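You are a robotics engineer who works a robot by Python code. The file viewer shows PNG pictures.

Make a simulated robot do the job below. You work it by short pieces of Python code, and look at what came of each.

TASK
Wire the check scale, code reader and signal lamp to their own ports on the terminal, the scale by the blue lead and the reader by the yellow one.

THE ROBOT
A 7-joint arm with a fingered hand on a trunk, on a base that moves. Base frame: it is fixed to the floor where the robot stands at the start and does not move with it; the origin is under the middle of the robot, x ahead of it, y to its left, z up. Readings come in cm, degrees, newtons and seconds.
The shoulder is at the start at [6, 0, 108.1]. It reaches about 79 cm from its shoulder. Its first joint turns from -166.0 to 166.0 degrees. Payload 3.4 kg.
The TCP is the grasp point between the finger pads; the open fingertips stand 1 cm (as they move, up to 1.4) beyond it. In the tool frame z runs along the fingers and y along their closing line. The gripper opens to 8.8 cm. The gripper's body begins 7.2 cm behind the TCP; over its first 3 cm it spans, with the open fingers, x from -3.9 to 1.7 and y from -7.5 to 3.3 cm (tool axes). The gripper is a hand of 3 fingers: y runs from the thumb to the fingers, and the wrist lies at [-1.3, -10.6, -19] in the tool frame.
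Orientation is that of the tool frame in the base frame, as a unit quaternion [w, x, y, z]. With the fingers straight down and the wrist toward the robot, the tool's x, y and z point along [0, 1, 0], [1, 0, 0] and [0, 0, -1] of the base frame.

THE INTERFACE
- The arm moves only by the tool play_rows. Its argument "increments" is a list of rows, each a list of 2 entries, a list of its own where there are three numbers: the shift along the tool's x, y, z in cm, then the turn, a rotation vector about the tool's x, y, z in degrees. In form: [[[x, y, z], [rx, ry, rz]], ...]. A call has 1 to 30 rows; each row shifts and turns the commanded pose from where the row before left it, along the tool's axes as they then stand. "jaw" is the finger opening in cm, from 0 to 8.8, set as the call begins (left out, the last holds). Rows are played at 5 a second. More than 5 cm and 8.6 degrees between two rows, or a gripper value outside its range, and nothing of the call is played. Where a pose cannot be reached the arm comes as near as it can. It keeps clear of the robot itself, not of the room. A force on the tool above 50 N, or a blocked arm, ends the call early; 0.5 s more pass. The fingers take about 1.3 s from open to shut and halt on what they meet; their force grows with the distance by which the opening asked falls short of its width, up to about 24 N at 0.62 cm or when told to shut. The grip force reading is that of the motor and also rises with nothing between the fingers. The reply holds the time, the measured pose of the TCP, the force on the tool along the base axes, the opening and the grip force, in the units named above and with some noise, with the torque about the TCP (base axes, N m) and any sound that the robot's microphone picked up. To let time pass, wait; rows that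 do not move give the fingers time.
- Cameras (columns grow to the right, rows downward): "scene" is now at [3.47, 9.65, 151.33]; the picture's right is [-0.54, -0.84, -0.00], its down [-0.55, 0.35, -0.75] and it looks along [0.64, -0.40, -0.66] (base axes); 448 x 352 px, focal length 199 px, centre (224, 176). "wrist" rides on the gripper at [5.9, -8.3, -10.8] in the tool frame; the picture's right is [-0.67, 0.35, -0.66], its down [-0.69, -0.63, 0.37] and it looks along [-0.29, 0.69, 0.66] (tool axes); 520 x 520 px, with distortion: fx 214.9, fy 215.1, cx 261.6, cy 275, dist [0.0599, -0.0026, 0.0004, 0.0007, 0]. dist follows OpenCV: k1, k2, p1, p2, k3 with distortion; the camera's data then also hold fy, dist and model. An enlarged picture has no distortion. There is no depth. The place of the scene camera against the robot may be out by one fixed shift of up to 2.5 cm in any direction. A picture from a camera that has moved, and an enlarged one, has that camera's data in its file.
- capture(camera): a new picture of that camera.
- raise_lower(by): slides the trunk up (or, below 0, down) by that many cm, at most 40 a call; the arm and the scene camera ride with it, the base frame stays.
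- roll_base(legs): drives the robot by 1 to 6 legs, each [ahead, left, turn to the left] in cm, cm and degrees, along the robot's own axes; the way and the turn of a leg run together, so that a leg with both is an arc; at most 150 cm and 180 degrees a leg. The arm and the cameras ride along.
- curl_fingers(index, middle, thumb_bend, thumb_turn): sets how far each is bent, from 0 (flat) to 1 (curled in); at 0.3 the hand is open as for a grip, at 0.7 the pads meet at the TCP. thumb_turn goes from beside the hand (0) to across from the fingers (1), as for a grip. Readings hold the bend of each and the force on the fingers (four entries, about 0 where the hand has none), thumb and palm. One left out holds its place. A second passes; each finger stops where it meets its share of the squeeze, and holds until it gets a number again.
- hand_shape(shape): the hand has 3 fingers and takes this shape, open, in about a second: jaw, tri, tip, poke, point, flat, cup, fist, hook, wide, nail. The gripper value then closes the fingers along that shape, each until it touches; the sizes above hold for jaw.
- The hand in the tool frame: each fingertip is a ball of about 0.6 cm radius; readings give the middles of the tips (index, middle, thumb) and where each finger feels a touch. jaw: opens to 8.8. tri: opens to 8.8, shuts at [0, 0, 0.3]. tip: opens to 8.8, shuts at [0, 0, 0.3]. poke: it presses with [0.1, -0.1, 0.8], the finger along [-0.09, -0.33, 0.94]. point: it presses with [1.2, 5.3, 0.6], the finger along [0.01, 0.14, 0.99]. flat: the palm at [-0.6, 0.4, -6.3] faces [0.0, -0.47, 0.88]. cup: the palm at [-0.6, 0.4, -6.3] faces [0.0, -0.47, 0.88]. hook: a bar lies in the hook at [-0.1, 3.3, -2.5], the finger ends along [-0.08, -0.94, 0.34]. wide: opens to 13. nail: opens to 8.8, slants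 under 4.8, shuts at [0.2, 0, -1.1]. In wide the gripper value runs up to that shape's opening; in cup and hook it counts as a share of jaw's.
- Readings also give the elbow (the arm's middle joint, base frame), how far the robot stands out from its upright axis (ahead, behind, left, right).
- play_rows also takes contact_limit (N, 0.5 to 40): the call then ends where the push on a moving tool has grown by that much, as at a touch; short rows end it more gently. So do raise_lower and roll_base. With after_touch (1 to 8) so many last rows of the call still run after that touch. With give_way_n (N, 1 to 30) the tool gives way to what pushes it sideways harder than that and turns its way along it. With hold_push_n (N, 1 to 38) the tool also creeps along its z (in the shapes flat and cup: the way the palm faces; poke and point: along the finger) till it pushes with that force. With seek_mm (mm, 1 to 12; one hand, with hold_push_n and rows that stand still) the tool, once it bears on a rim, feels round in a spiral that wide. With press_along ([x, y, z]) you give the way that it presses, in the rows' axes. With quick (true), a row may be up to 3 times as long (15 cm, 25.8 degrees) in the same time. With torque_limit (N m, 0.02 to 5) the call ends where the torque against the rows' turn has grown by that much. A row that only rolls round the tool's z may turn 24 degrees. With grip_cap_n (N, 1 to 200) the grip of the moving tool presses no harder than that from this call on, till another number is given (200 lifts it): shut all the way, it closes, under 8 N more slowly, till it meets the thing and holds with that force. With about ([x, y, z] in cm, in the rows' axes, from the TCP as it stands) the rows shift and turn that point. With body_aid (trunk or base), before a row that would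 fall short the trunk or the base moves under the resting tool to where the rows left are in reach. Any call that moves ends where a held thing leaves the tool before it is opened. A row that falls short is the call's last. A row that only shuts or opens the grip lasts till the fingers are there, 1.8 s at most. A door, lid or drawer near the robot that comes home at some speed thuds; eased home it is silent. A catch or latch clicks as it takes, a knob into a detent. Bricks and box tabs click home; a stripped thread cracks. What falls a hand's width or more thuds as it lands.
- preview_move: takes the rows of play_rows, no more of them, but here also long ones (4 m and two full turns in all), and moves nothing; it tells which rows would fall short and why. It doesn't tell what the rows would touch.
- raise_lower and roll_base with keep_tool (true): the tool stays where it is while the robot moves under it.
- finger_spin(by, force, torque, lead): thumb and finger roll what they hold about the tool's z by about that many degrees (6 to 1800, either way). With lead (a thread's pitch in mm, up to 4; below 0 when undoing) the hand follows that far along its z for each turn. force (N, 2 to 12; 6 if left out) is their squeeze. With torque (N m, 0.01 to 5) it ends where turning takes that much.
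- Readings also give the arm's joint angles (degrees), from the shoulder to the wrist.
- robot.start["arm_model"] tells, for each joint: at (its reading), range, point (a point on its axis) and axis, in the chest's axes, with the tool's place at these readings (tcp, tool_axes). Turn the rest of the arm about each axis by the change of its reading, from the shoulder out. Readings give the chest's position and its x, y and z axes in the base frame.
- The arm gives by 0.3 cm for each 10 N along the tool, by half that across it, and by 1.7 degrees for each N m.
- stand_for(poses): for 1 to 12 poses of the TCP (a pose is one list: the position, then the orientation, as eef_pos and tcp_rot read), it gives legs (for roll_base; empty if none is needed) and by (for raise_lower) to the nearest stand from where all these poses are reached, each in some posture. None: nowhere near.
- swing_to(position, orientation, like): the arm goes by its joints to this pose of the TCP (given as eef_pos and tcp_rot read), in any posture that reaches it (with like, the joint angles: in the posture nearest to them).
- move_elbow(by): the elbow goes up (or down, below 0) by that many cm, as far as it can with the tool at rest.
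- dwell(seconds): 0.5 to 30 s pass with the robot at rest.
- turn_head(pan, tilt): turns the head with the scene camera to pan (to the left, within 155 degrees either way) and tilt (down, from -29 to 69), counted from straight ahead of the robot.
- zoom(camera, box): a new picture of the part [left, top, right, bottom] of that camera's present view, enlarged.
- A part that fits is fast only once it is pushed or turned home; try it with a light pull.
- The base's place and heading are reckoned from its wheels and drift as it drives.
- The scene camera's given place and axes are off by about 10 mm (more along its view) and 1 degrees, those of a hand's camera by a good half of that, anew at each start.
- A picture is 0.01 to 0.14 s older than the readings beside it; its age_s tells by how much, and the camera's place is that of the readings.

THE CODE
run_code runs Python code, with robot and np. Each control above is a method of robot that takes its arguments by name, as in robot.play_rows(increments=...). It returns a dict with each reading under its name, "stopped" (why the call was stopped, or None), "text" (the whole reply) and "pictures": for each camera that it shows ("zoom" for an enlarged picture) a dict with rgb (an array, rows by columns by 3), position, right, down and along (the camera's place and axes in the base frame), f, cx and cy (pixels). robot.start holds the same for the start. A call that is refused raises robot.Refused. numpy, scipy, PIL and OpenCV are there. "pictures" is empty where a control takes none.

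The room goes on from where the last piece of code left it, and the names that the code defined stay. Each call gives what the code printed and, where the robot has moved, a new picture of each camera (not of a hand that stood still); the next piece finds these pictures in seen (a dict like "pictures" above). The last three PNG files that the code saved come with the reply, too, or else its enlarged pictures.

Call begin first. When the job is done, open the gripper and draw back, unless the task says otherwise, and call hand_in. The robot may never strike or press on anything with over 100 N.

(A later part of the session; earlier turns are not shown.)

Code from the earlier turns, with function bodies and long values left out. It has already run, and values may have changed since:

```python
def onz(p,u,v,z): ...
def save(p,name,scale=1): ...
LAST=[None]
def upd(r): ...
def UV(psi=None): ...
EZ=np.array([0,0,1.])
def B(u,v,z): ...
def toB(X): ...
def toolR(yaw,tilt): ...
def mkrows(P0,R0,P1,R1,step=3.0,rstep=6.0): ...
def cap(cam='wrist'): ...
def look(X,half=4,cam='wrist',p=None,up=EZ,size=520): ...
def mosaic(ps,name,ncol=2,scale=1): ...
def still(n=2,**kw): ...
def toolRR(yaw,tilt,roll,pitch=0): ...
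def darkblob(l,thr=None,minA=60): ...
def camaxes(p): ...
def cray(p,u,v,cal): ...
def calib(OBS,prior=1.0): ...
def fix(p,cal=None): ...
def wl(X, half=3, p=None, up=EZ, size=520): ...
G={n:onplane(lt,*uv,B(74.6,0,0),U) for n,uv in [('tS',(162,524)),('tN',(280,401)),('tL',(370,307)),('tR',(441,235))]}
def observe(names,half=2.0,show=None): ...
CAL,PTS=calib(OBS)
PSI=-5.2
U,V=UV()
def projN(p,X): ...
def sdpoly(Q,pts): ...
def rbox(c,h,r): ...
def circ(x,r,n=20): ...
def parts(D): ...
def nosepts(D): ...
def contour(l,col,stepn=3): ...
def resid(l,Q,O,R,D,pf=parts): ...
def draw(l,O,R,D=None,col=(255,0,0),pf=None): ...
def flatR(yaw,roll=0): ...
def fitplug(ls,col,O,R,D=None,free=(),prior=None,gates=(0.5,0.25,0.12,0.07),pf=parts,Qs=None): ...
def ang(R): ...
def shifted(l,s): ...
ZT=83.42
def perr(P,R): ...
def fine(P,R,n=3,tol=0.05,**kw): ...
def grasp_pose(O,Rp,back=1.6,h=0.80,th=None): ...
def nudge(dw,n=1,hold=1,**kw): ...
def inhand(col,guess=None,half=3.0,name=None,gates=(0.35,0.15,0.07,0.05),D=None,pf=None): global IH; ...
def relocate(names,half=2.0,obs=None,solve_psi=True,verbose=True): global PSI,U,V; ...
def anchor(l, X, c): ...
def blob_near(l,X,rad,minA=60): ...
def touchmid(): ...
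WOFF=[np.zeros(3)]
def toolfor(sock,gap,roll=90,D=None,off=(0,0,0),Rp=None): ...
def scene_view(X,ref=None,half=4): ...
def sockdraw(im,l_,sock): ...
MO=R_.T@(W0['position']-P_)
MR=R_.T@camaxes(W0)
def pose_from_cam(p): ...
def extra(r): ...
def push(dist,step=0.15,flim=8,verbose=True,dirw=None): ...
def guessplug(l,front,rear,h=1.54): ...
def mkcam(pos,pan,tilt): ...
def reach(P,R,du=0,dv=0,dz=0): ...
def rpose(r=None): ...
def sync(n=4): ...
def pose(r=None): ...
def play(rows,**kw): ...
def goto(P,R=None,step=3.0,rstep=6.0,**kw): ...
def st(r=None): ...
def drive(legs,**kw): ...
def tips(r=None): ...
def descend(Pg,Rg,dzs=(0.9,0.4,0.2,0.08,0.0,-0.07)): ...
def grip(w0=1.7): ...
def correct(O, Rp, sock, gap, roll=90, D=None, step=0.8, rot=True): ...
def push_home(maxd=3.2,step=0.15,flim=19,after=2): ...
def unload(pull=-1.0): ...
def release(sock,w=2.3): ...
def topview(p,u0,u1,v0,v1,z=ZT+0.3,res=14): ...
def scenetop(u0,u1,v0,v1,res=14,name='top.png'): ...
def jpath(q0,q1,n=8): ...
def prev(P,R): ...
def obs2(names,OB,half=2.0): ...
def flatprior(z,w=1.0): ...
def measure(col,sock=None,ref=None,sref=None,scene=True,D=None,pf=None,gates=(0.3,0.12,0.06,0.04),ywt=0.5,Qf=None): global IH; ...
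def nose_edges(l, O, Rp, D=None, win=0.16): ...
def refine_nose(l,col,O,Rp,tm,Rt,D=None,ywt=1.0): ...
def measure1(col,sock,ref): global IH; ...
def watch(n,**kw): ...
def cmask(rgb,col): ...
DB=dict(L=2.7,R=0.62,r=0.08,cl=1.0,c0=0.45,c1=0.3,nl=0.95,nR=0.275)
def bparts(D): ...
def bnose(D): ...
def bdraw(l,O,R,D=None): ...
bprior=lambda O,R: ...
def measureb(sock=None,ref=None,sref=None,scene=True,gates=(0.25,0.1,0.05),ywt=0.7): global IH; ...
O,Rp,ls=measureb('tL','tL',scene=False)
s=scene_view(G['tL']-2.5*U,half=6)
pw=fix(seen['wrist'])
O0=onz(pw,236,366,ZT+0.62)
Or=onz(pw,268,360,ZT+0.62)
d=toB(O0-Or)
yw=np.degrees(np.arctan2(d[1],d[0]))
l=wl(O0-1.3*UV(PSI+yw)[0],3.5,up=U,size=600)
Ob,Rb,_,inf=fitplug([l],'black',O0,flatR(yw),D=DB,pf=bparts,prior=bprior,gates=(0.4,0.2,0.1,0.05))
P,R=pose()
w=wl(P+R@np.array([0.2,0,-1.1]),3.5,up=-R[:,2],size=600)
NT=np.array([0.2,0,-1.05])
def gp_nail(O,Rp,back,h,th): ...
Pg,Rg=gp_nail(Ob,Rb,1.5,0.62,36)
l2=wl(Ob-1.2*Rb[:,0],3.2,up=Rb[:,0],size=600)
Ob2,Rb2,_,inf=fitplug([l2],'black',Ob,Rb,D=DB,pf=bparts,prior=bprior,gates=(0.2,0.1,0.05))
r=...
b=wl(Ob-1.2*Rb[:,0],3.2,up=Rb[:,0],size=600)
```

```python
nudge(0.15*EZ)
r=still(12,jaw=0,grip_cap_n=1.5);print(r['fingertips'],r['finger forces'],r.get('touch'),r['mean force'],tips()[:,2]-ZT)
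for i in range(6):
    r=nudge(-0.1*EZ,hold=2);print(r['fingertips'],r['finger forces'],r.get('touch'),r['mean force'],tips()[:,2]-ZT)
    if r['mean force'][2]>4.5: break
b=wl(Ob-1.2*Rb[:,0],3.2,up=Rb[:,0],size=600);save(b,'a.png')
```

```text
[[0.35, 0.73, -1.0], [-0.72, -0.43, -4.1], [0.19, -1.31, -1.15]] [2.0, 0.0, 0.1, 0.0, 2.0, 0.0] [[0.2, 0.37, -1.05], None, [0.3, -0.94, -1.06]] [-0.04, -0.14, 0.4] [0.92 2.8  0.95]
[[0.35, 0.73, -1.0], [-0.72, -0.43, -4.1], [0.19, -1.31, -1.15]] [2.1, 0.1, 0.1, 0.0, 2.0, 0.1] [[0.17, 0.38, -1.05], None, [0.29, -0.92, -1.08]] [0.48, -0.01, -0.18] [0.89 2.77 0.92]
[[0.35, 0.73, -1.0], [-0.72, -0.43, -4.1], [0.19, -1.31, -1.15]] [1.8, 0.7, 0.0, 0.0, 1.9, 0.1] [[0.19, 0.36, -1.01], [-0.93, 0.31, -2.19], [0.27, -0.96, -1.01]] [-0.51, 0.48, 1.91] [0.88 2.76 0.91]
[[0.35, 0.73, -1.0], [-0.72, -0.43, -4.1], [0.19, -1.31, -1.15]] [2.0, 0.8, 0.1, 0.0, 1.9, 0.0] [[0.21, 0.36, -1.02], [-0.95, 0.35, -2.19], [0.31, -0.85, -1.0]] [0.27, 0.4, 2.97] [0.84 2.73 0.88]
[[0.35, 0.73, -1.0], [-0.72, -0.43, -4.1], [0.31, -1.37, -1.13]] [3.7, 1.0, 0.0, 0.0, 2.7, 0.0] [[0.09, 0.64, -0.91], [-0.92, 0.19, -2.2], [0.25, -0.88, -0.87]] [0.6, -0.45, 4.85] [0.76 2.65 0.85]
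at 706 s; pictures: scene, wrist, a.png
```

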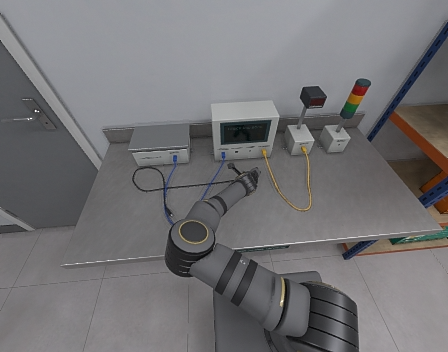

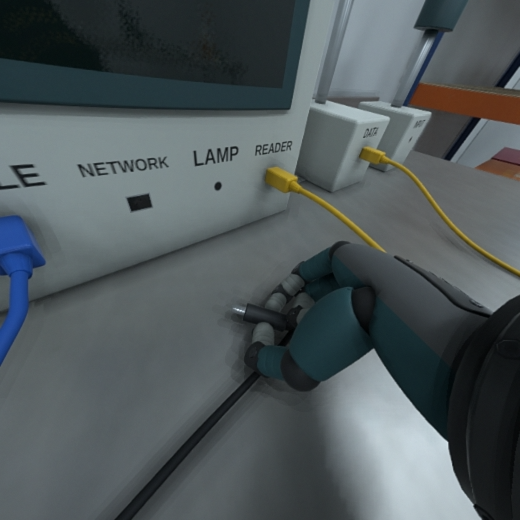

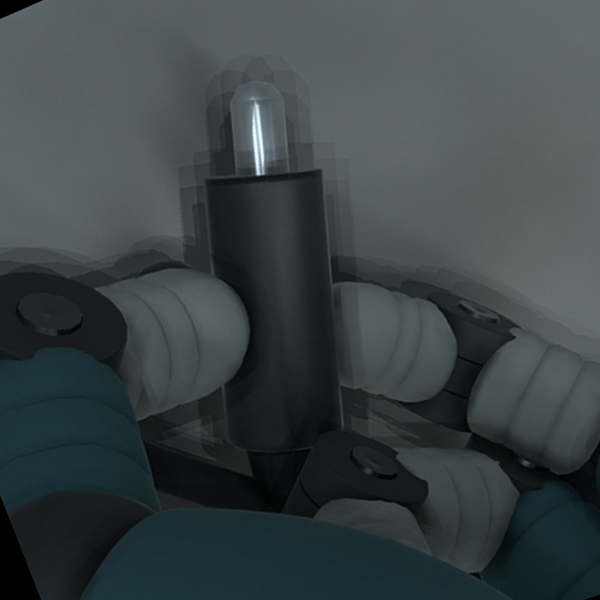

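```python
r=still(8,grip_cap_n=8);print(r['fingertips'],r['finger forces'],r.get('touch'),r['mean force'],tips()[:,2]-ZT)
nudge(0.9*EZ,3);r=still(2);print(r['fingertips'],r['finger forces'],r.get('touch'),r['mean force'],tips()[:,2]-ZT)
watch(5)
P,R=pose();Og=Ob+0.6*EZ;IH=(R.T@(Og-P),R.T@flatR(30));WOFF[0]=np.zeros(3)
O,Rp,ls=measureb(scene=False,gates=(0.5,0.25,0.1,0.05))
```

```text
[[0.33, 0.7, -1.02], [-0.69, -0.15, -4.87], [0.18, -1.3, -1.2]] [9.0, 0.1, 0.0, 0.0, 7.5, 0.0] [[0.17, 0.44, -0.95], None, [0.32, -0.81, -1.01]] [-0.49, 0.37, 4.14] [0.74 3.26 0.8 ]
[[0.33, 0.7, -1.02], [-0.69, -0.15, -4.87], [0.19, -1.28, -1.12]] [7.3, 0.0, 0.0, 0.0, 7.4, 0.0] [[0.23, 0.43, -0.95], None, [0.37, -0.86, -1.11]] [0.29, 0.37, -0.16] [1.53 4.04 1.53]
709.2 [0.33, 0.7, -1.02] [0.19, -1.28, -1.12] 7.3 0.57
709.7 [0.33, 0.7, -1.02] [0.19, -1.28, -1.12] 7.2 0.57
710.2 [0.33, 0.7, -1.02] [0.19, -1.28, -1.12] 7.2 0.57
710.7 [0.33, 0.7, -1.02] [0.19, -1.28, -1.12] 7.3 0.57
711.2 [0.33, 0.7, -1.02] [0.19, -1.28, -1.12] 7.2 0.57
ang [36.78  4.42] [(233, 0.026)] IH [ 1.56 -0.48 -0.13] theta 31.5 side -10.0 grip pt [-1.66  0.03  0.11]
at 711 s; pictures: scene, wrist, m.png
```

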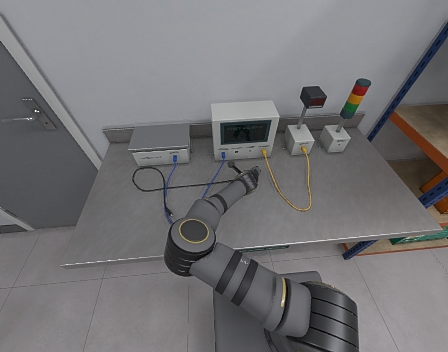

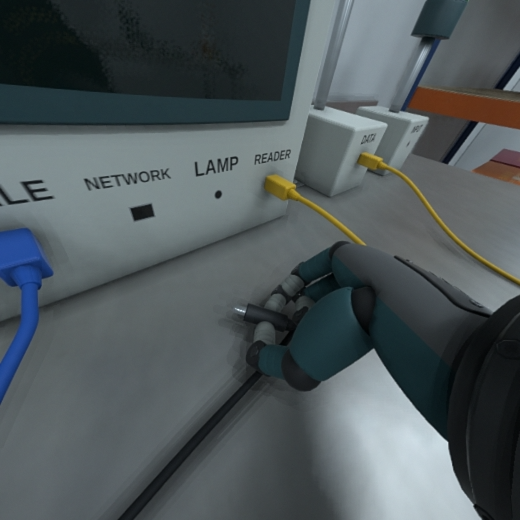

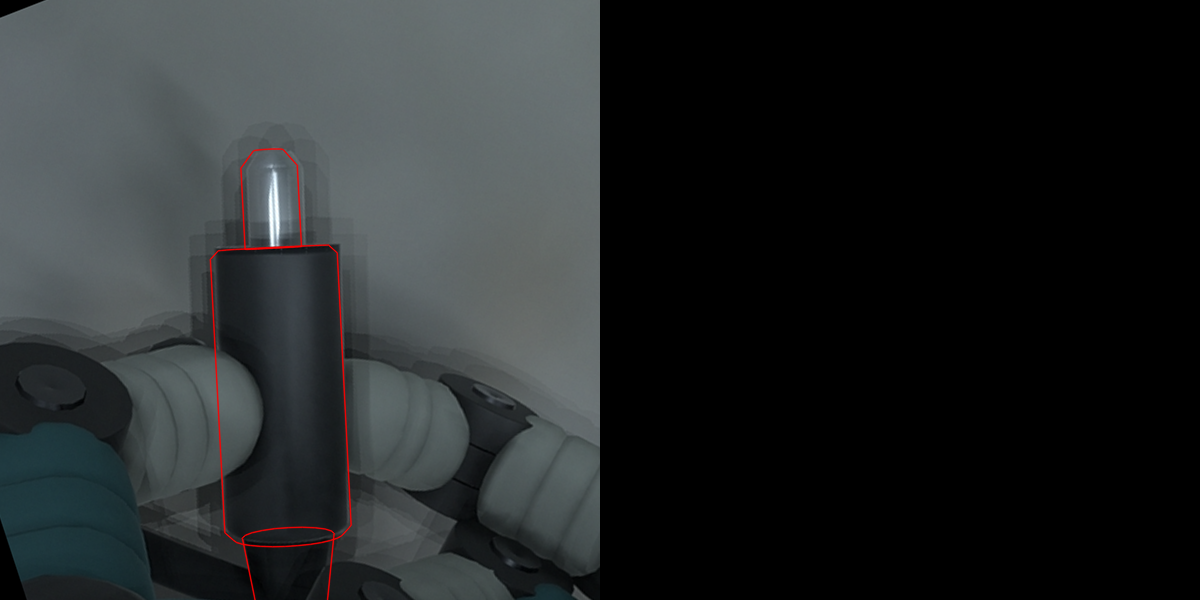

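```python
P,R=pose();zc=P[2]
goto(B(66,-57,zc+0.2),toolR(5,36),step=0.6,rstep=3);r=still(2);print(r['fingertips'],r['finger forces'])
goto(B(69,-58.5,zc+0.2),toolR(-8,36),step=0.6,rstep=3);r=still(2);print(r['fingertips'],r['finger forces'],r['mean force'])
goto(B(63,-56,zc+0.2),toolR(-8,36),step=0.6,rstep=3);r=still(2);print(r['fingertips'],r['finger forces'])
O,Rp,ls=measureb(scene=False,gates=(0.4,0.25,0.1,0.05))
```

```text
[[0.33, 0.7, -1.02], [-0.69, -0.15, -4.87], [0.23, -1.29, -1.19]] [7.2, 0.0, 0.0, 0.0, 7.4, 0.1]
[[0.33, 0.7, -1.02], [-0.69, -0.15, -4.87], [0.23, -1.29, -1.19]] [7.2, 0.1, 0.0, 0.1, 7.3, 0.0] [0.03, -0.2, 0.07]
[[0.33, 0.7, -1.02], [-0.69, -0.15, -4.87], [0.23, -1.29, -1.19]] [7.4, 0.0, 0.0, 0.0, 7.3, 0.1]
ang [-0.74  4.07] [(182, 0.024)] IH [ 1.53 -0.4  -0.09] theta 31.9 side -7.2 grip pt [-1.67  0.11  0.11]
at 719 s; pictures: scene, wrist, m.png
```

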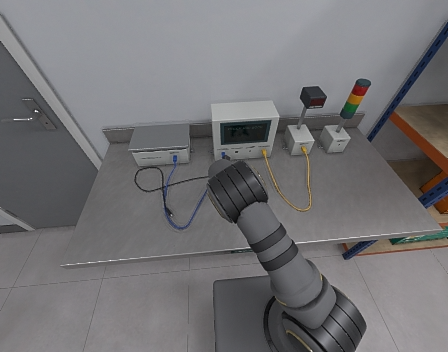

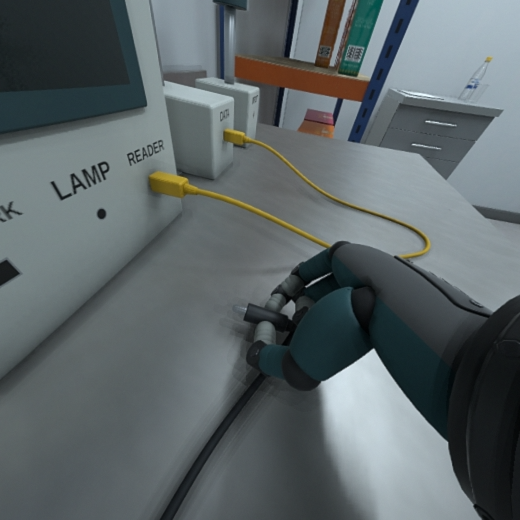

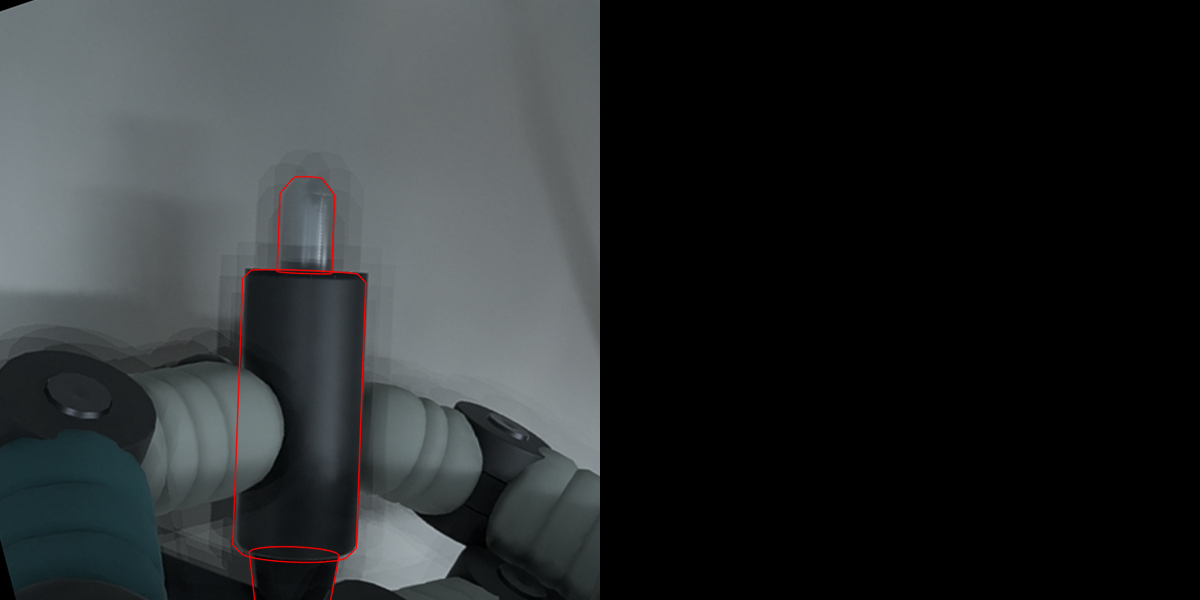

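```python
def touchdown(f=2.0,step=0.1,n=16):
    for i in range(n):
        r=nudge(-step*EZ,hold=2)
        if r['mean force'][2]>f: break
    return r
def level(f0=1.0,f1=3.5):
    for i in range(6):
        fz=still(2)['mean force'][2]
        if fz>f1: nudge(0.07*EZ,hold=1)
        elif fz<f0: nudge(-0.07*EZ,hold=1)
        else: break
    return fz
nudge(-0.6*EZ,2);r=touchdown();print(r['mean force'],r['finger forces'],tips()[:,2]-ZT)
gp=np.array([0.3,-0.25,-1.1])
for th,yw in [(40,-6),(44,-4),(48,-2),(52,0)]:
    P,R=pose();C=P+R@gp;R1=toolR(yw,th);goto(C-R1@gp,R1,rstep=2);fz=level();r=LAST[0]
    print(th,fz,r['finger forces'],r['fingertips'],tips()[:,2]-ZT,r.get('touch'))
nudge(0.8*EZ,3);still(2)
O,Rp,ls=measureb(scene=False,gates=(0.6,0.4,0.25,0.1,0.05))
```

```text
[0.2, 0.51, 2.61] [8.0, 0.0, 0.0, 0.0, 7.8, 0.1] [0.74 3.26 0.82]
40 3.0 [8.4, 0.0, 0.0, 0.1, 7.7, 0.1] [[0.33, 0.7, -1.02], [-0.69, -0.15, -4.87], [0.23, -1.29, -1.19]] [0.82 3.14 0.9 ] [[0.25, 0.4, -0.92], None, [0.25, -0.93, -1.06]]
44 3.35 [8.1, 0.0, 0.1, 0.1, 7.7, 0.0] [[0.33, 0.7, -1.02], [-0.69, -0.15, -4.87], [0.27, -1.32, -1.14]] [0.67 2.76 0.73] [[0.2, 0.4, -1.01], None, [0.17, -0.9, -1.02]]
48 2.37 [7.4, 0.0, 0.0, 0.0, 7.4, 0.0] [[0.33, 0.7, -1.02], [-0.69, -0.15, -4.87], [0.27, -1.32, -1.14]] [0.89 2.73 0.93] [[0.25, 0.37, -0.89], None, [0.29, -0.84, -1.04]]
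52 1.94 [7.5, 0.1, 0.1, 0.0, 7.4, 0.0] [[0.33, 0.7, -1.02], [-0.69, -0.15, -4.87], [0.27, -1.32, -1.14]] [1.   2.58 1.03] [[0.25, 0.4, -1.0], None, [0.28, -0.84, -1.08]]
ang [ 6.94 16.8 ] [(223, 0.021)] IH [ 1.51 -0.39 -0.04] theta 35.1 side -6.6 grip pt [-1.67  0.07  0.06]
at 734 s; pictures: scene, wrist, m.png
```

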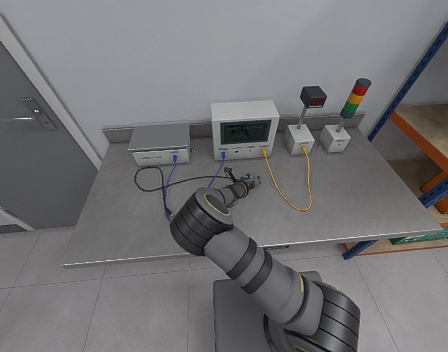

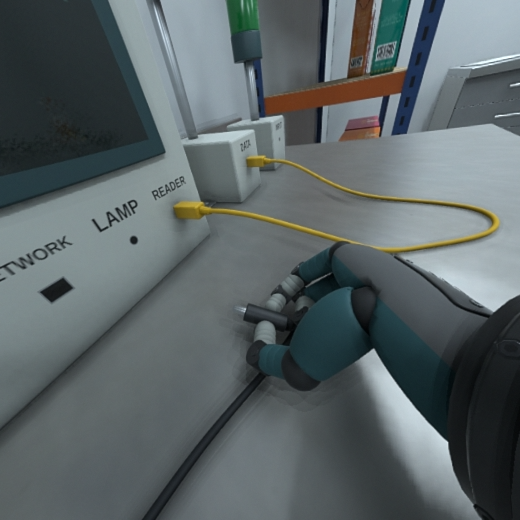

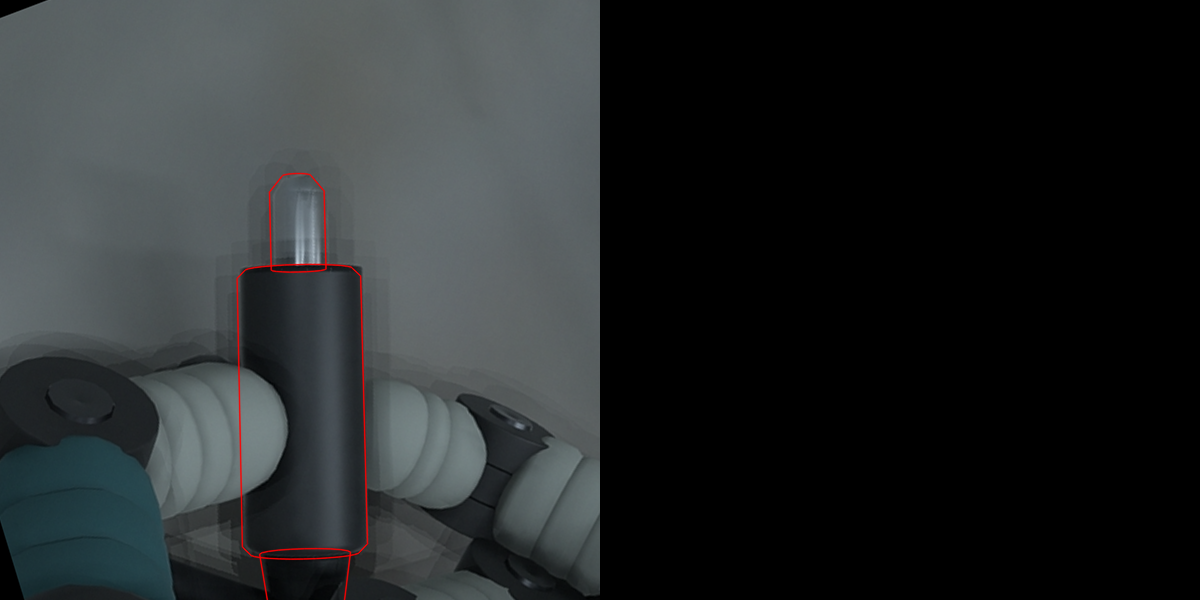

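```python
nudge(-0.7*EZ,2)
for i in range(10):
    r=nudge(-0.08*EZ,hold=3);print(r['mean force'],r['finger forces'],r['fingertips'],tips()[:,2]-ZT)
    if r['mean force'][2]>7: break
still(4)
nudge(1.1*EZ,3);r=still(2);print(r['fingertips'],r['finger forces'])
O,Rp,ls=measureb(scene=False,gates=(0.6,0.4,0.25,0.1,0.05))
def camback():
    c=MO+MR@CAL[:3];return -(c-IH[0])@IH[1][:,0]
print('camera behind front face',camback())
```

```text
[-1.24, 0.38, 4.52] [7.6, 0.0, 0.0, 0.1, 7.6, 0.0] [[0.33, 0.7, -1.02], [-0.69, -0.15, -4.87], [0.34, -1.28, -1.24]] [0.92 2.5  1.07]
[-0.99, 0.19, 4.62] [7.5, 0.1, 0.0, 0.1, 7.6, 0.1] [[0.33, 0.7, -1.02], [-0.69, -0.15, -4.87], [0.34, -1.28, -1.24]] [0.92 2.5  1.07]
[-1.13, -0.96, 5.66] [8.3, 0.1, 0.0, 0.0, 8.0, 0.1] [[0.33, 0.7, -1.02], [-0.69, -0.15, -4.87], [0.34, -1.28, -1.24]] [0.89 2.47 1.04]
[-1.28, -1.37, 7.91] [8.5, 0.7, 0.1, 0.0, 8.2, 0.0] [[0.33, 0.7, -1.02], [-0.69, -0.15, -4.87], [0.34, -1.28, -1.24]] [0.84 2.42 0.99]
[[0.33, 0.7, -1.02], [-0.69, -0.15, -4.87], [0.23, -1.29, -1.17]] [8.0, 0.0, 0.1, 0.1, 8.0, 0.0]
ang [ 7.35 17.37] [(216, 0.023)] IH [ 1.52 -0.36 -0.02] theta 34.5 side -7.0 grip pt [-1.63  0.07  0.15]
camera behind front face 1.1926952645882722
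at 741 s; pictures: scene, wrist, m.png
```

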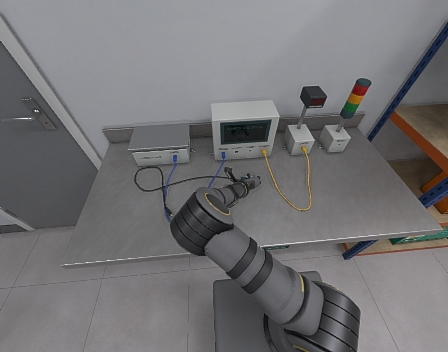

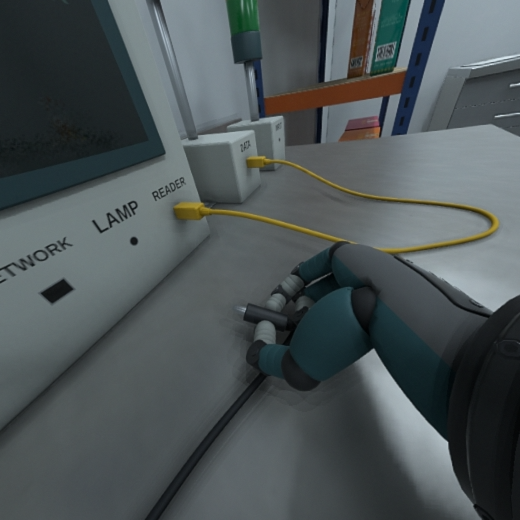

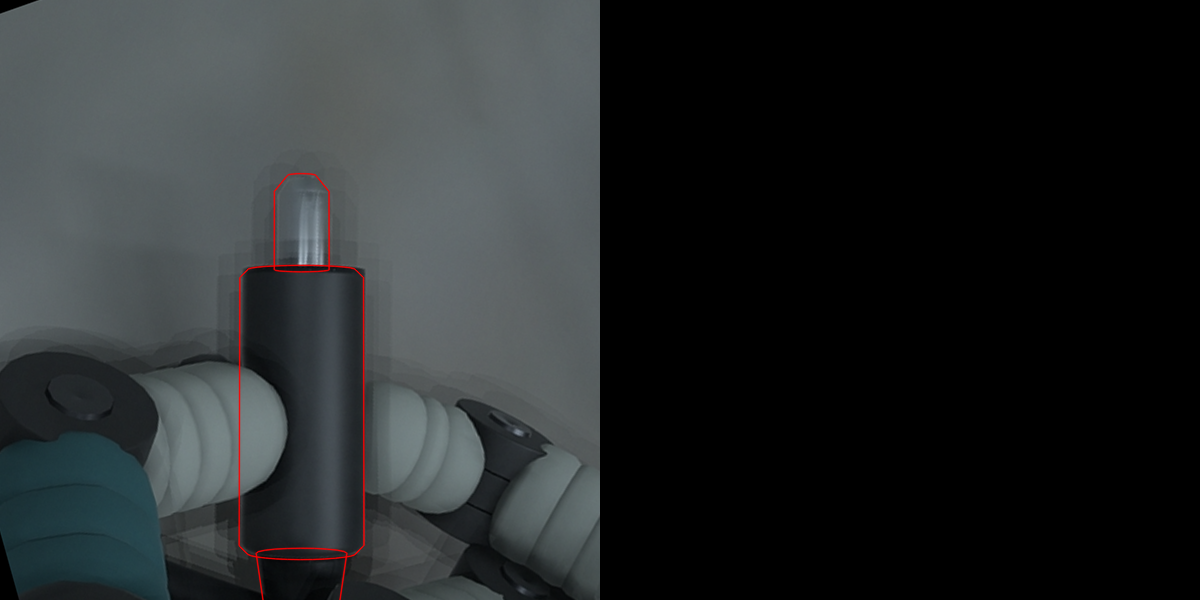

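```python
P,R=pose();C=P+R@gp;R1=toolR(-5,36);goto(C-R1@gp,R1,rstep=3)
nudge(-0.5*EZ,2);r=touchdown(1.5);print(r['mean force'],tips()[:,2]-ZT)
nudge(0.12*EZ)
r=still(8,jaw=2.4);print(r['finger forces'],extra(r))
nudge(1.6*EZ,3);still(2)
P,R=pose();O0=P+R@IH[0];O0[2]=ZT+0.62
l=wl(O0-1.2*U,3.2,up=U,size=600)
Ob,Rb,_,inf=fitplug([l],'black',O0,flatR(2),D=DB,pf=bparts,prior=bprior,gates=(0.5,0.25,0.1,0.05));print(toB(Ob),ang(Rb),inf)
save(bdraw(l,Ob,Rb),'a.png')
```

```text
[0.68, -0.46, 2.95] [0.8  3.32 0.87]
[1.3, 0.0, 0.0, 0.0, 0.1, 0.0] []
[ 64.18 -56.16  84.04] [-16.51   0.08  69.99] [(231, 0.027)]
at 752 s; pictures: scene, wrist, a.png
```

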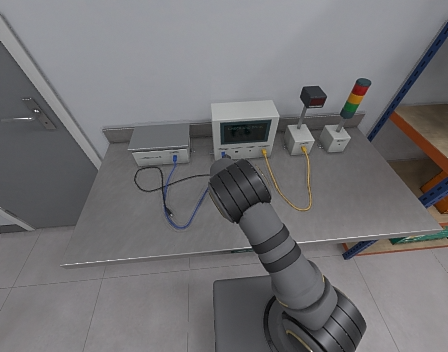

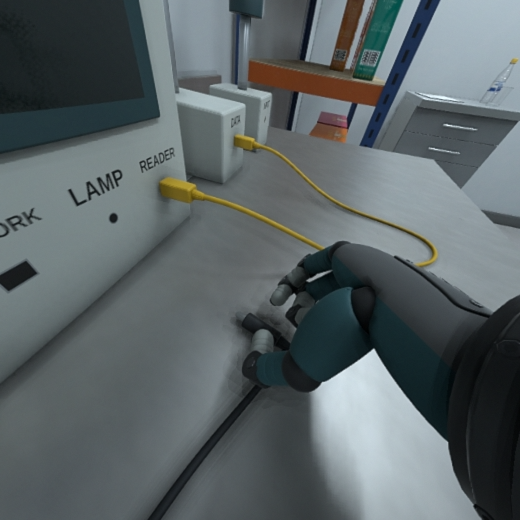

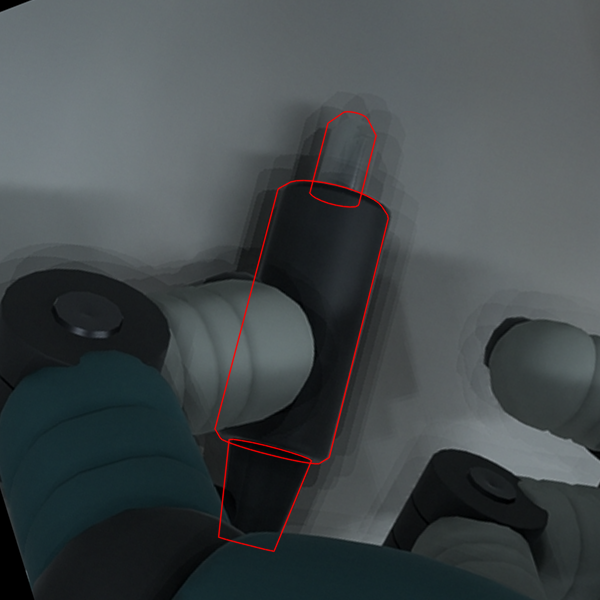

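```python
NT=np.array([0.25,-0.25,-1.08])
def nail_grasp(Ob,Rb,back=2.1,th=38,dyaw=3):
    Rg=toolR(ang(Rb)[0]+dyaw,th);C=Ob-back*Rb[:,0];C[2]=ZT+0.62;Pg=C-Rg@NT
    goto(Pg+1.5*EZ,Rg,step=1,rstep=3)
    for dz in (0.9,0.6,0.45,0.33,0.24,0.16):
        r=play(mkrows(*pose(),Pg+dz*EZ,Rg,0.6)+[[[0,0,0],[0,0,0]]]*2)
        print(dz,r.get('mean force'),r['finger forces'],tips()[:,2]-ZT,r.get('touch'))
        if max(r['finger forces'])>0.8 or r['stopped'] or r['mean force'][2]>1.5: break
    r=still(12,jaw=0,grip_cap_n=1.5);print('light',r['fingertips'],r['finger forces'],r['mean force'],tips()[:,2]-ZT)
    for i in range(7):
        if r['mean force'][2]>4.0: break
        r=nudge(-0.1*EZ,hold=2);print(r['finger forces'],r['mean force'],tips()[:,2]-ZT)
    r=still(8,grip_cap_n=8);print('firm',r['fingertips'],r['finger forces'],r.get('touch'),r['mean force'],tips()[:,2]-ZT)
    global IH
    P,R=rpose();IH=(R.T@(Ob-P),R.T@flatR(ang(Rb)[0]))
    nudge(1.0*EZ,3);r=still(3);print(r['fingertips'],r['finger forces'],r.get('touch'))
nail_grasp(Ob,Rb);WOFF[0]=np.zeros(3)
O,Rp,ls=measureb(scene=False,gates=(0.5,0.25,0.1,0.05));print('camera behind front face',camback())
```

```text
0.9 [0.37, 0.32, -0.18] [0.1, 0.1, 0.0, 0.0, 0.1, 0.1] [1.51 3.38 1.71] None
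0.6 [-0.06, -0.23, -0.4] [0.0, 0.0, 0.0, 0.1, 0.1, 0.0] [1.19 3.06 1.39] None
0.45 [0.26, -0.16, 0.32] [0.0, 0.1, 0.0, 0.0, 0.1, 0.0] [0.97 2.84 1.18] None
0.33 [-0.23, -0.5, -0.12] [0.0, 0.0, 0.0, 0.0, 0.0, 0.0] [0.88 2.75 1.08] None
0.24 [0.16, -0.13, 0.38] [0.0, 0.0, 0.0, 0.0, 0.1, 0.0] [0.85 2.72 1.05] None
0.16 [-0.01, 0.27, 0.66] [0.1, 0.1, 0.1, 0.0, 0.0, 0.1] [0.72 2.6  0.91] None
light [[0.31, 0.81, -1.04], [-0.7, -0.42, -4.08], [0.14, -1.4, -1.11]] [2.1, 0.0, 0.1, 0.0, 1.8, 0.0] [0.12, 0.15, 1.07] [0.86 2.64 0.81]
[2.4, 0.1, 0.0, 0.0, 2.0, 0.1] [-0.12, -0.51, 1.91] [0.81 2.69 0.83]
[2.7, 0.5, 0.0, 0.1, 2.1, 0.0] [0.05, -0.92, 3.13] [0.81 2.7  0.83]
[4.1, 0.7, 0.0, 0.1, 2.2, 0.0] [0.52, -0.65, 4.93] [0.78 2.66 0.92]
firm [[0.26, 0.67, -0.96], [-0.69, -0.2, -4.93], [0.27, -1.29, -1.22]] [9.7, 0.1, 0.0, 0.1, 6.7, 0.0] [[0.17, 0.48, -1.02], None, [0.44, -0.92, -0.95]] [-0.58, -0.54, 4.53] [0.67 3.22 0.88]
[[0.26, 0.67, -0.96], [-0.64, -0.27, -4.57], [0.19, -1.4, -1.16]] [4.5, 0.0, 0.1, 0.0, 4.6, 0.0] [[0.32, 0.32, -0.97], None, [0.3, -0.93, -1.09]]
ang [-7.23 -0.53] [(190, 0.019)] IH [ 1.73 -0.4   0.49] theta 38.5 side -6.3 grip pt [-2.06  0.13  0.31]
camera behind front face 2.630030407795019
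at 767 s; pictures: scene, wrist, m.png
```

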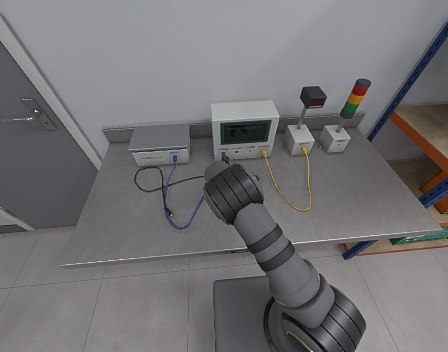

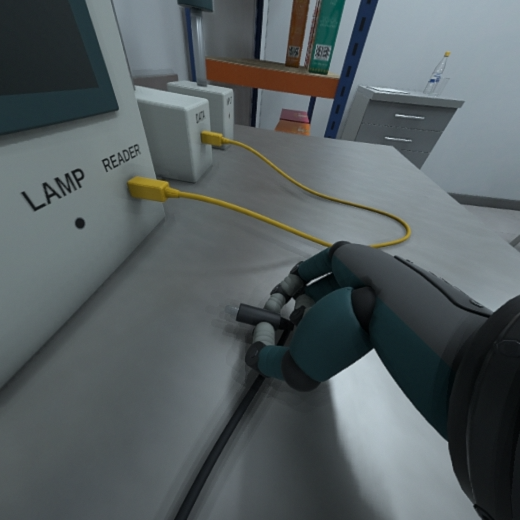

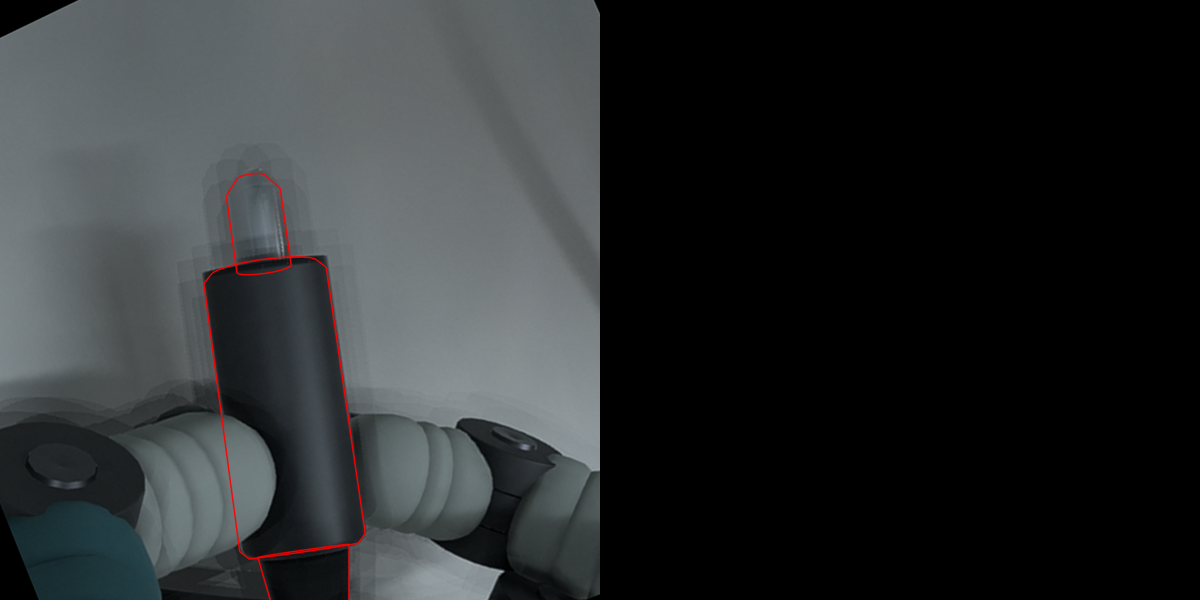

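```python
def bparts(D):
    body=np.vstack([circ(0,D['R'],28),circ(-D['L']+0.1,D['R'],28),circ(-D['L'],D['R']-0.1,28)])
    return body,np.vstack([circ(-D['L'],D['c0']),circ(-D['L']-D['cl'],D['c1'])])
DB['R']=0.61
r=still(5,grip_cap_n=9);print(r['fingertips'],r['finger forces'])
O,Rp,ls=measureb(scene=False,gates=(0.25,0.1,0.05));print('camera behind front face',camback())
r=upd(robot.move_elbow(by=-14));st();print(r['fingertips'],r['finger forces'])
P,R=pose()
nudge(B(2,-1,2.0),4);r=still(2);print(r['fingertips'],r['finger forces'],extra(r))
O,Rp,ls=measureb('tL','tL',scene=False,gates=(0.25,0.1,0.05));print('camera behind front face',camback())
s=scene_view(O,half=7);save(sockdraw(bdraw(s,O,Rp),s,'tL'),'a.png')
```

```text
[[0.26, 0.67, -0.96], [-0.64, -0.27, -4.57], [0.17, -1.39, -1.25]] [4.8, 0.0, 0.0, 0.1, 4.7, 0.1]
ang [-5.82  1.86] [(192, 0.014)] IH [ 1.79 -0.48  0.35] theta 36.1 side -7.7 grip pt [-2.06  0.08  0.29]
camera behind front face 1.8821464724507708
t 770.1 B [ 62.6  -55.98  84.22] F [1.1, 0.5, 0.2] w 0.55 q [30.2, 86.7, 74.3, 94.5, 52.2, -106.2, -0.4] elb [ 36.4  -67.74 106.82] stop None []
[[0.26, 0.67, -0.96], [-0.69, -0.2, -4.92], [0.22, -1.26, -1.08]] [7.9, 0.0, 0.1, 0.1, 7.7, 0.1]
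[[0.26, 0.67, -0.96], [-0.69, -0.2, -4.92], [0.22, -1.26, -1.08]] [7.8, 0.0, 0.0, 0.0, 7.6, 0.0] []
 wrist anchor [0.06 0.01 0.05]
 tip-socket [-7.72  0.8  -1.74] ang [-8.52  0.84] [(187, 0.012)] IH [ 1.69 -0.29  0.51] theta 37.2 side -5.0 grip pt [-2.02  0.15  0.35]
camera behind front face 2.4933944687774807
at 772 s; pictures: scene, wrist, m.png, a.png
```

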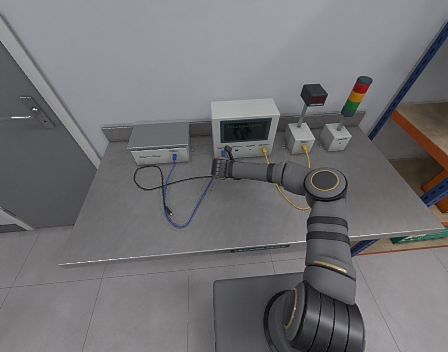

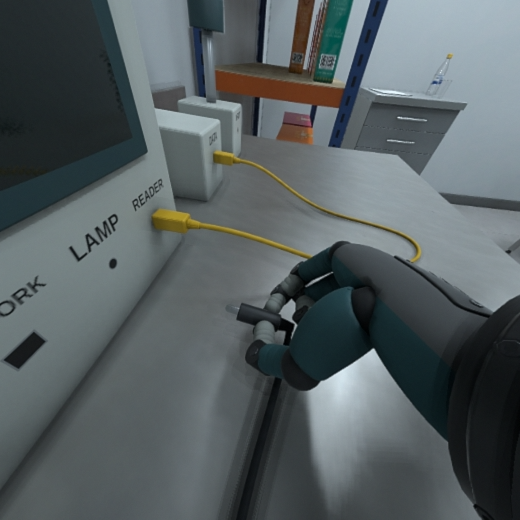

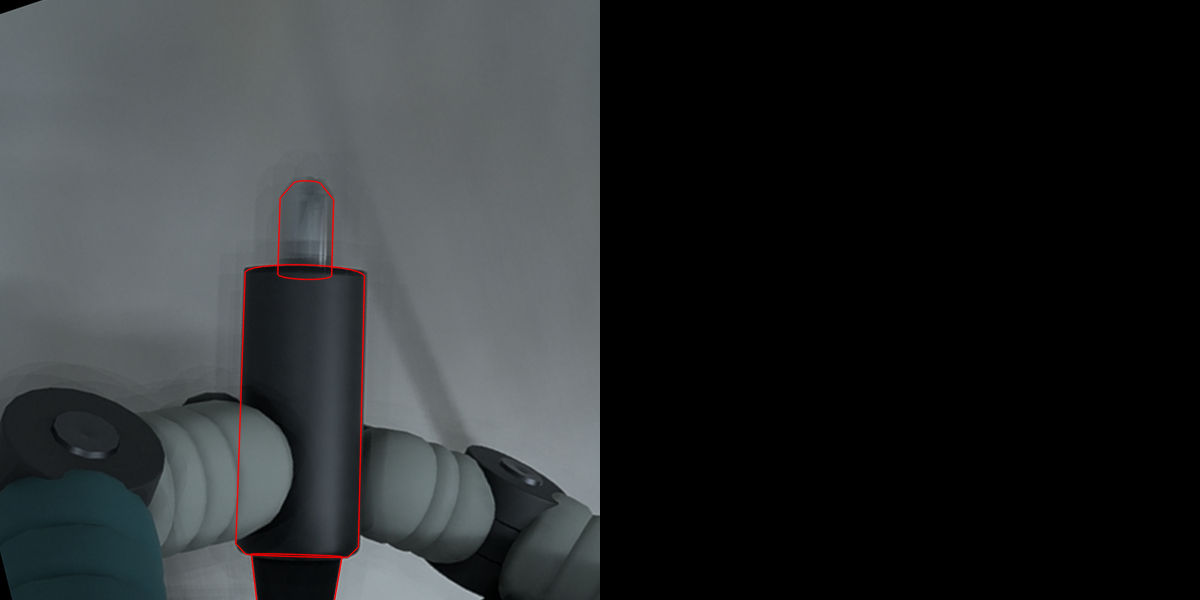

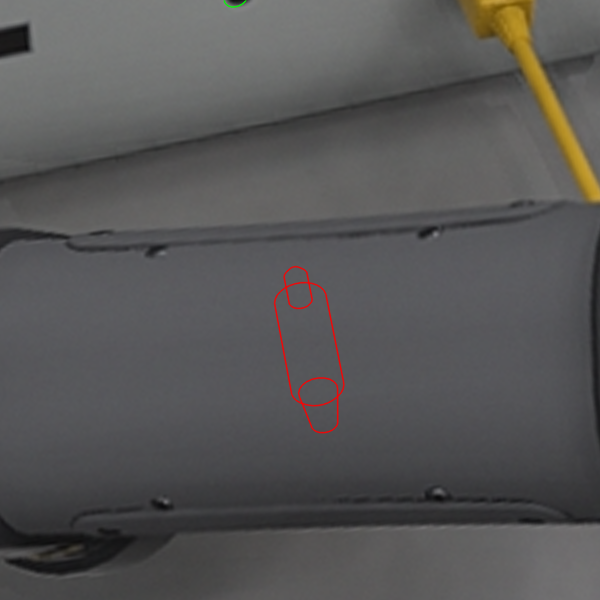

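```python
r=upd(robot.move_elbow(by=8));st()
O,Rp,ls=measureb('tL','tL',scene=False)
correct(O,Rp,'tL',2.5,roll=0,D=DB,step=0.6);st();print(LAST[0]['fingertips'],LAST[0]['finger forces'])
O,Rp,ls=measureb('tL','tL',scene=False);print('camera behind front face',camback())
correct(O,Rp,'tL',0.9,roll=0,D=DB,step=0.5,rot=False);st()
O,Rp,ls=measureb('tL','tL',scene=False);print('camera behind front face',camback())
s=scene_view(O,half=4);save(sockdraw(bdraw(s,O,Rp),s,'tL'),'a.png')
```

```text
t 773.3 B [ 64.38 -56.95  85.97] F [-0.3, 0.7, -0.3] w 0.55 q [12.8, 58.6, 41.8, 90.6, 84.6, -79.1, 5.8] elb [ 35.36 -60.7  118.65] stop None []
 wrist anchor [ 0.06 -0.    0.06]
 tip-socket [-7.72  0.83 -1.76] ang [-8.5   1.27] [(191, 0.014)] IH [ 1.68 -0.3   0.51] theta 36.7 side -5.0 grip pt [-2.03  0.16  0.37]
t 776.3 B [ 69.71 -58.19  87.76] F [-0.5, 0.6, -0.6] w 0.54 q [13.9, 60.4, 40.8, 81.8, 81.7, -71.2, -7.6] elb [ 35.75 -61.05 118.4 ] stop None []
[[0.26, 0.67, -0.96], [-0.69, -0.2, -4.92], [0.22, -1.26, -1.08]] [7.4, 0.1, 0.0, 0.0, 7.4, 0.0]
 wrist anchor [ 0.04  0.14 -0.08]
 tip-socket [-2.47  0.03 -0.11] ang [-1.21 -0.47] [(176, 0.011)] IH [ 1.66 -0.28  0.53] theta 37.2 side -3.8 grip pt [-2.06  0.17  0.32]
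camera behind front face 2.6681209598759574
t 778.1 B [ 71.24 -58.12  87.87] F [-0.2, 0.3, 0.2] w 0.54 q [12.5, 62.8, 40.4, 76.2, 82.1, -71.0, -10.8] elb [ 36.27 -60.83 117.15] stop None []
 wrist anchor [-0.12  0.16 -0.15]
 tip-socket [-0.91 -0.04 -0.05] ang [-1.83 -1.15] [(184, 0.013)] IH [ 1.64 -0.25  0.57] theta 37.9 side -3.2 grip pt [-2.1   0.14  0.32]
camera behind front face 2.9093769590284864
at 778 s; pictures: scene, wrist, m.png, a.png
```

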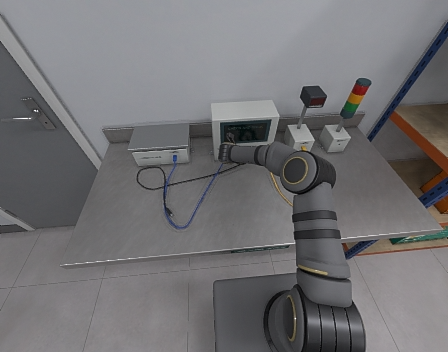

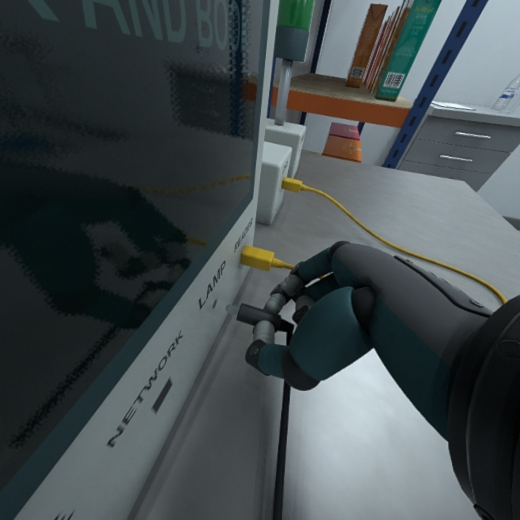

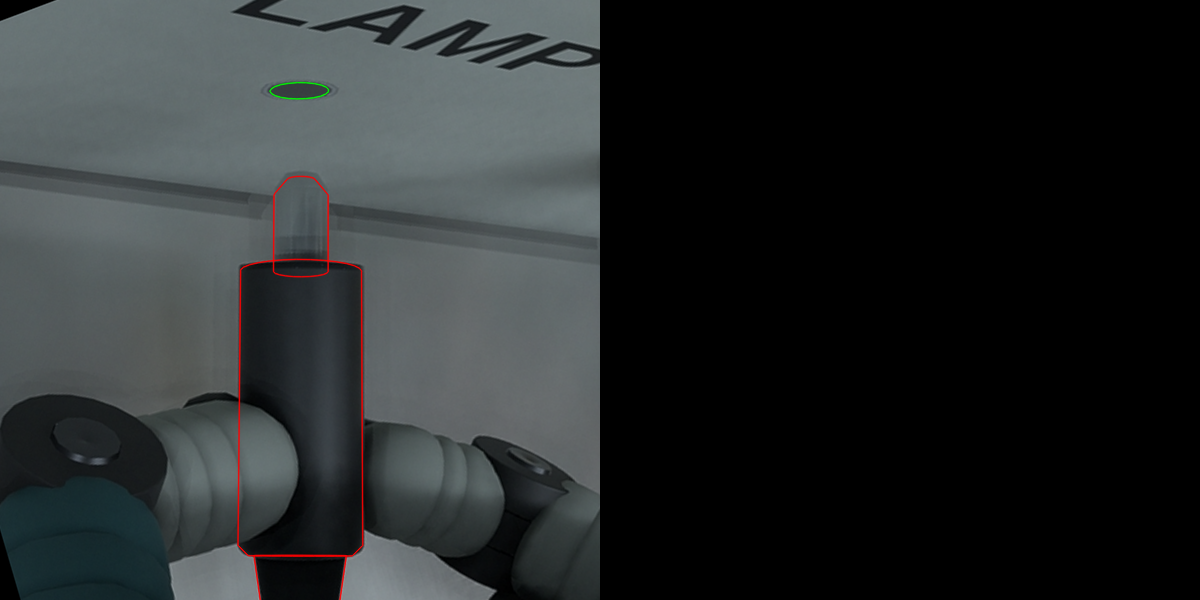

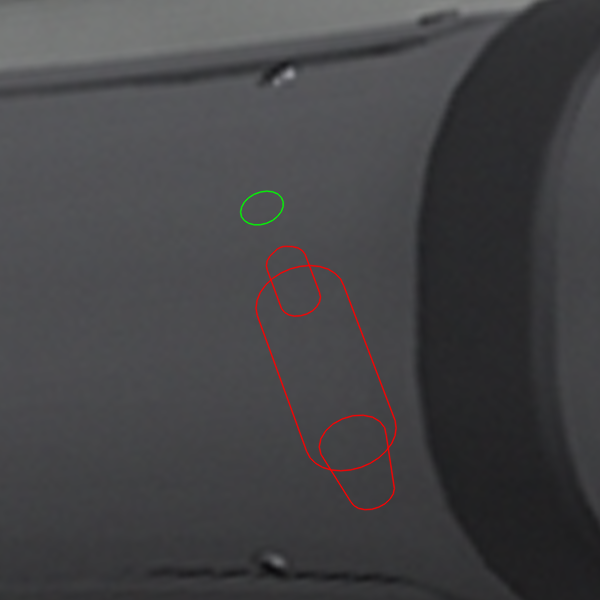

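```python
nudge(B(0.6,-0.02,-0.03),2)
r=push(0.96,0.12,flim=3.5);print(r['fingertips'])
O,Rp,ls=measureb('tL',scene=False)
```

```text
0.12 [ 72.07 -58.14  87.78] [ 0.06  0.6  -0.38] [0.0, 0.0, -0.01] 7.8 7.8 0.46 73.3 []
0.24 [ 72.19 -58.14  87.78] [-0.28  0.17 -0.29] [0.01, 0.0, -0.01] 7.7 7.8 0.46 72.8 []
0.36 [ 72.31 -58.14  87.78] [ 0.38 -0.27  0.2 ] [0.0, 0.0, 0.03] 7.8 7.8 0.46 72.4 []
0.48 [ 72.43 -58.14  87.78] [-0.68 -0.11 -0.54] [-0.02, -0.02, 0.01] 8.1 7.8 0.45 72.0 []
0.6 [ 72.55 -58.14  87.78] [-3.92 -0.77 -0.15] [0.02, -0.02, 0.0] 8.8 8.2 0.46 71.6 []
[[0.25, 0.74, -0.97], [-0.69, -0.2, -4.92], [0.16, -1.25, -1.25]]
 tip-socket [ 0.    0.08 -0.27] ang [-0.93 -1.03] [(179, 0.013)] IH [ 1.49 -0.21  0.58] theta 37.8 side -4.1 grip pt [-1.96  0.14  0.34]
at 782 s; pictures: scene, wrist, m.png
```

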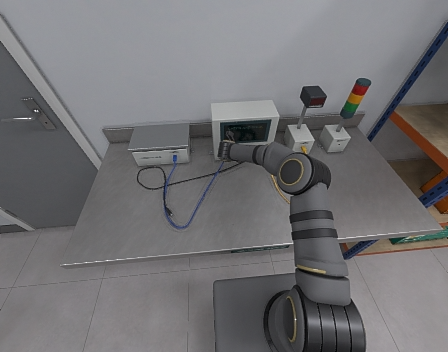

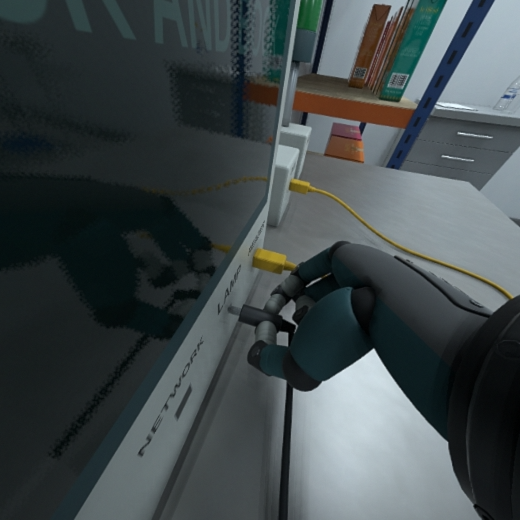

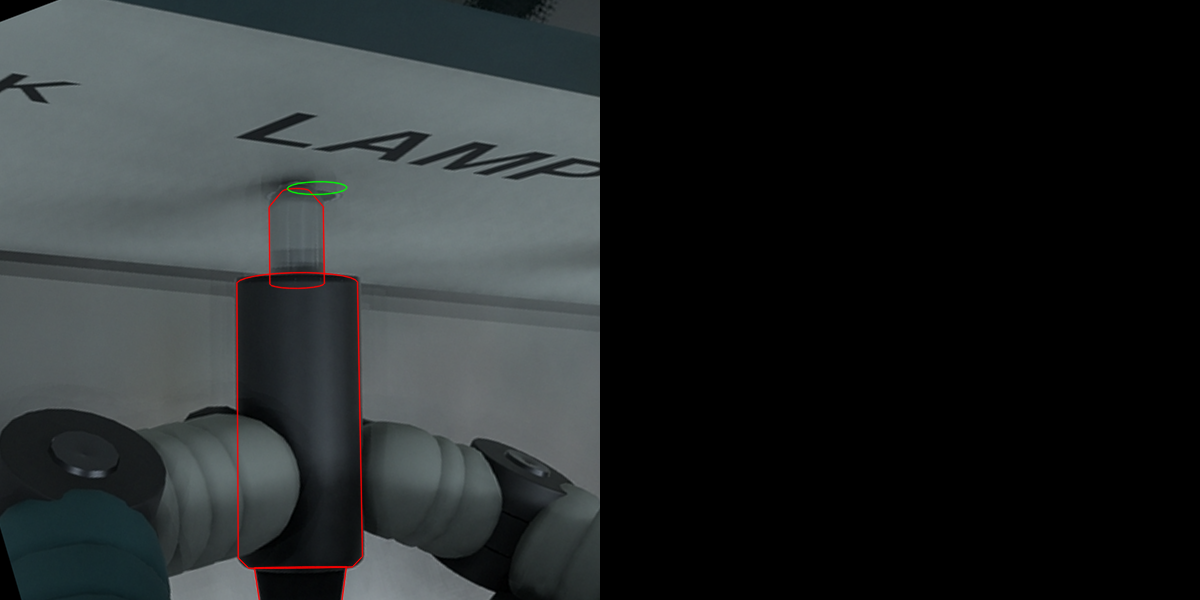

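```python
k=wl(G['tL']-WOFF[0]-0.2*U,1.0,up=U,size=700)
im=k['rgb'].astype(float);im=np.clip((im-40)*2.6,0,255).astype(np.uint8);save(im,'a.png')
print(toB(k['along']),toB(k['right']),toB(k['down']))
```

```text
[ 0.2  -0.57 -0.8 ] [ 0.   -0.82  0.58] [-0.98 -0.12 -0.16]
at 782 s; pictures: a.png
```

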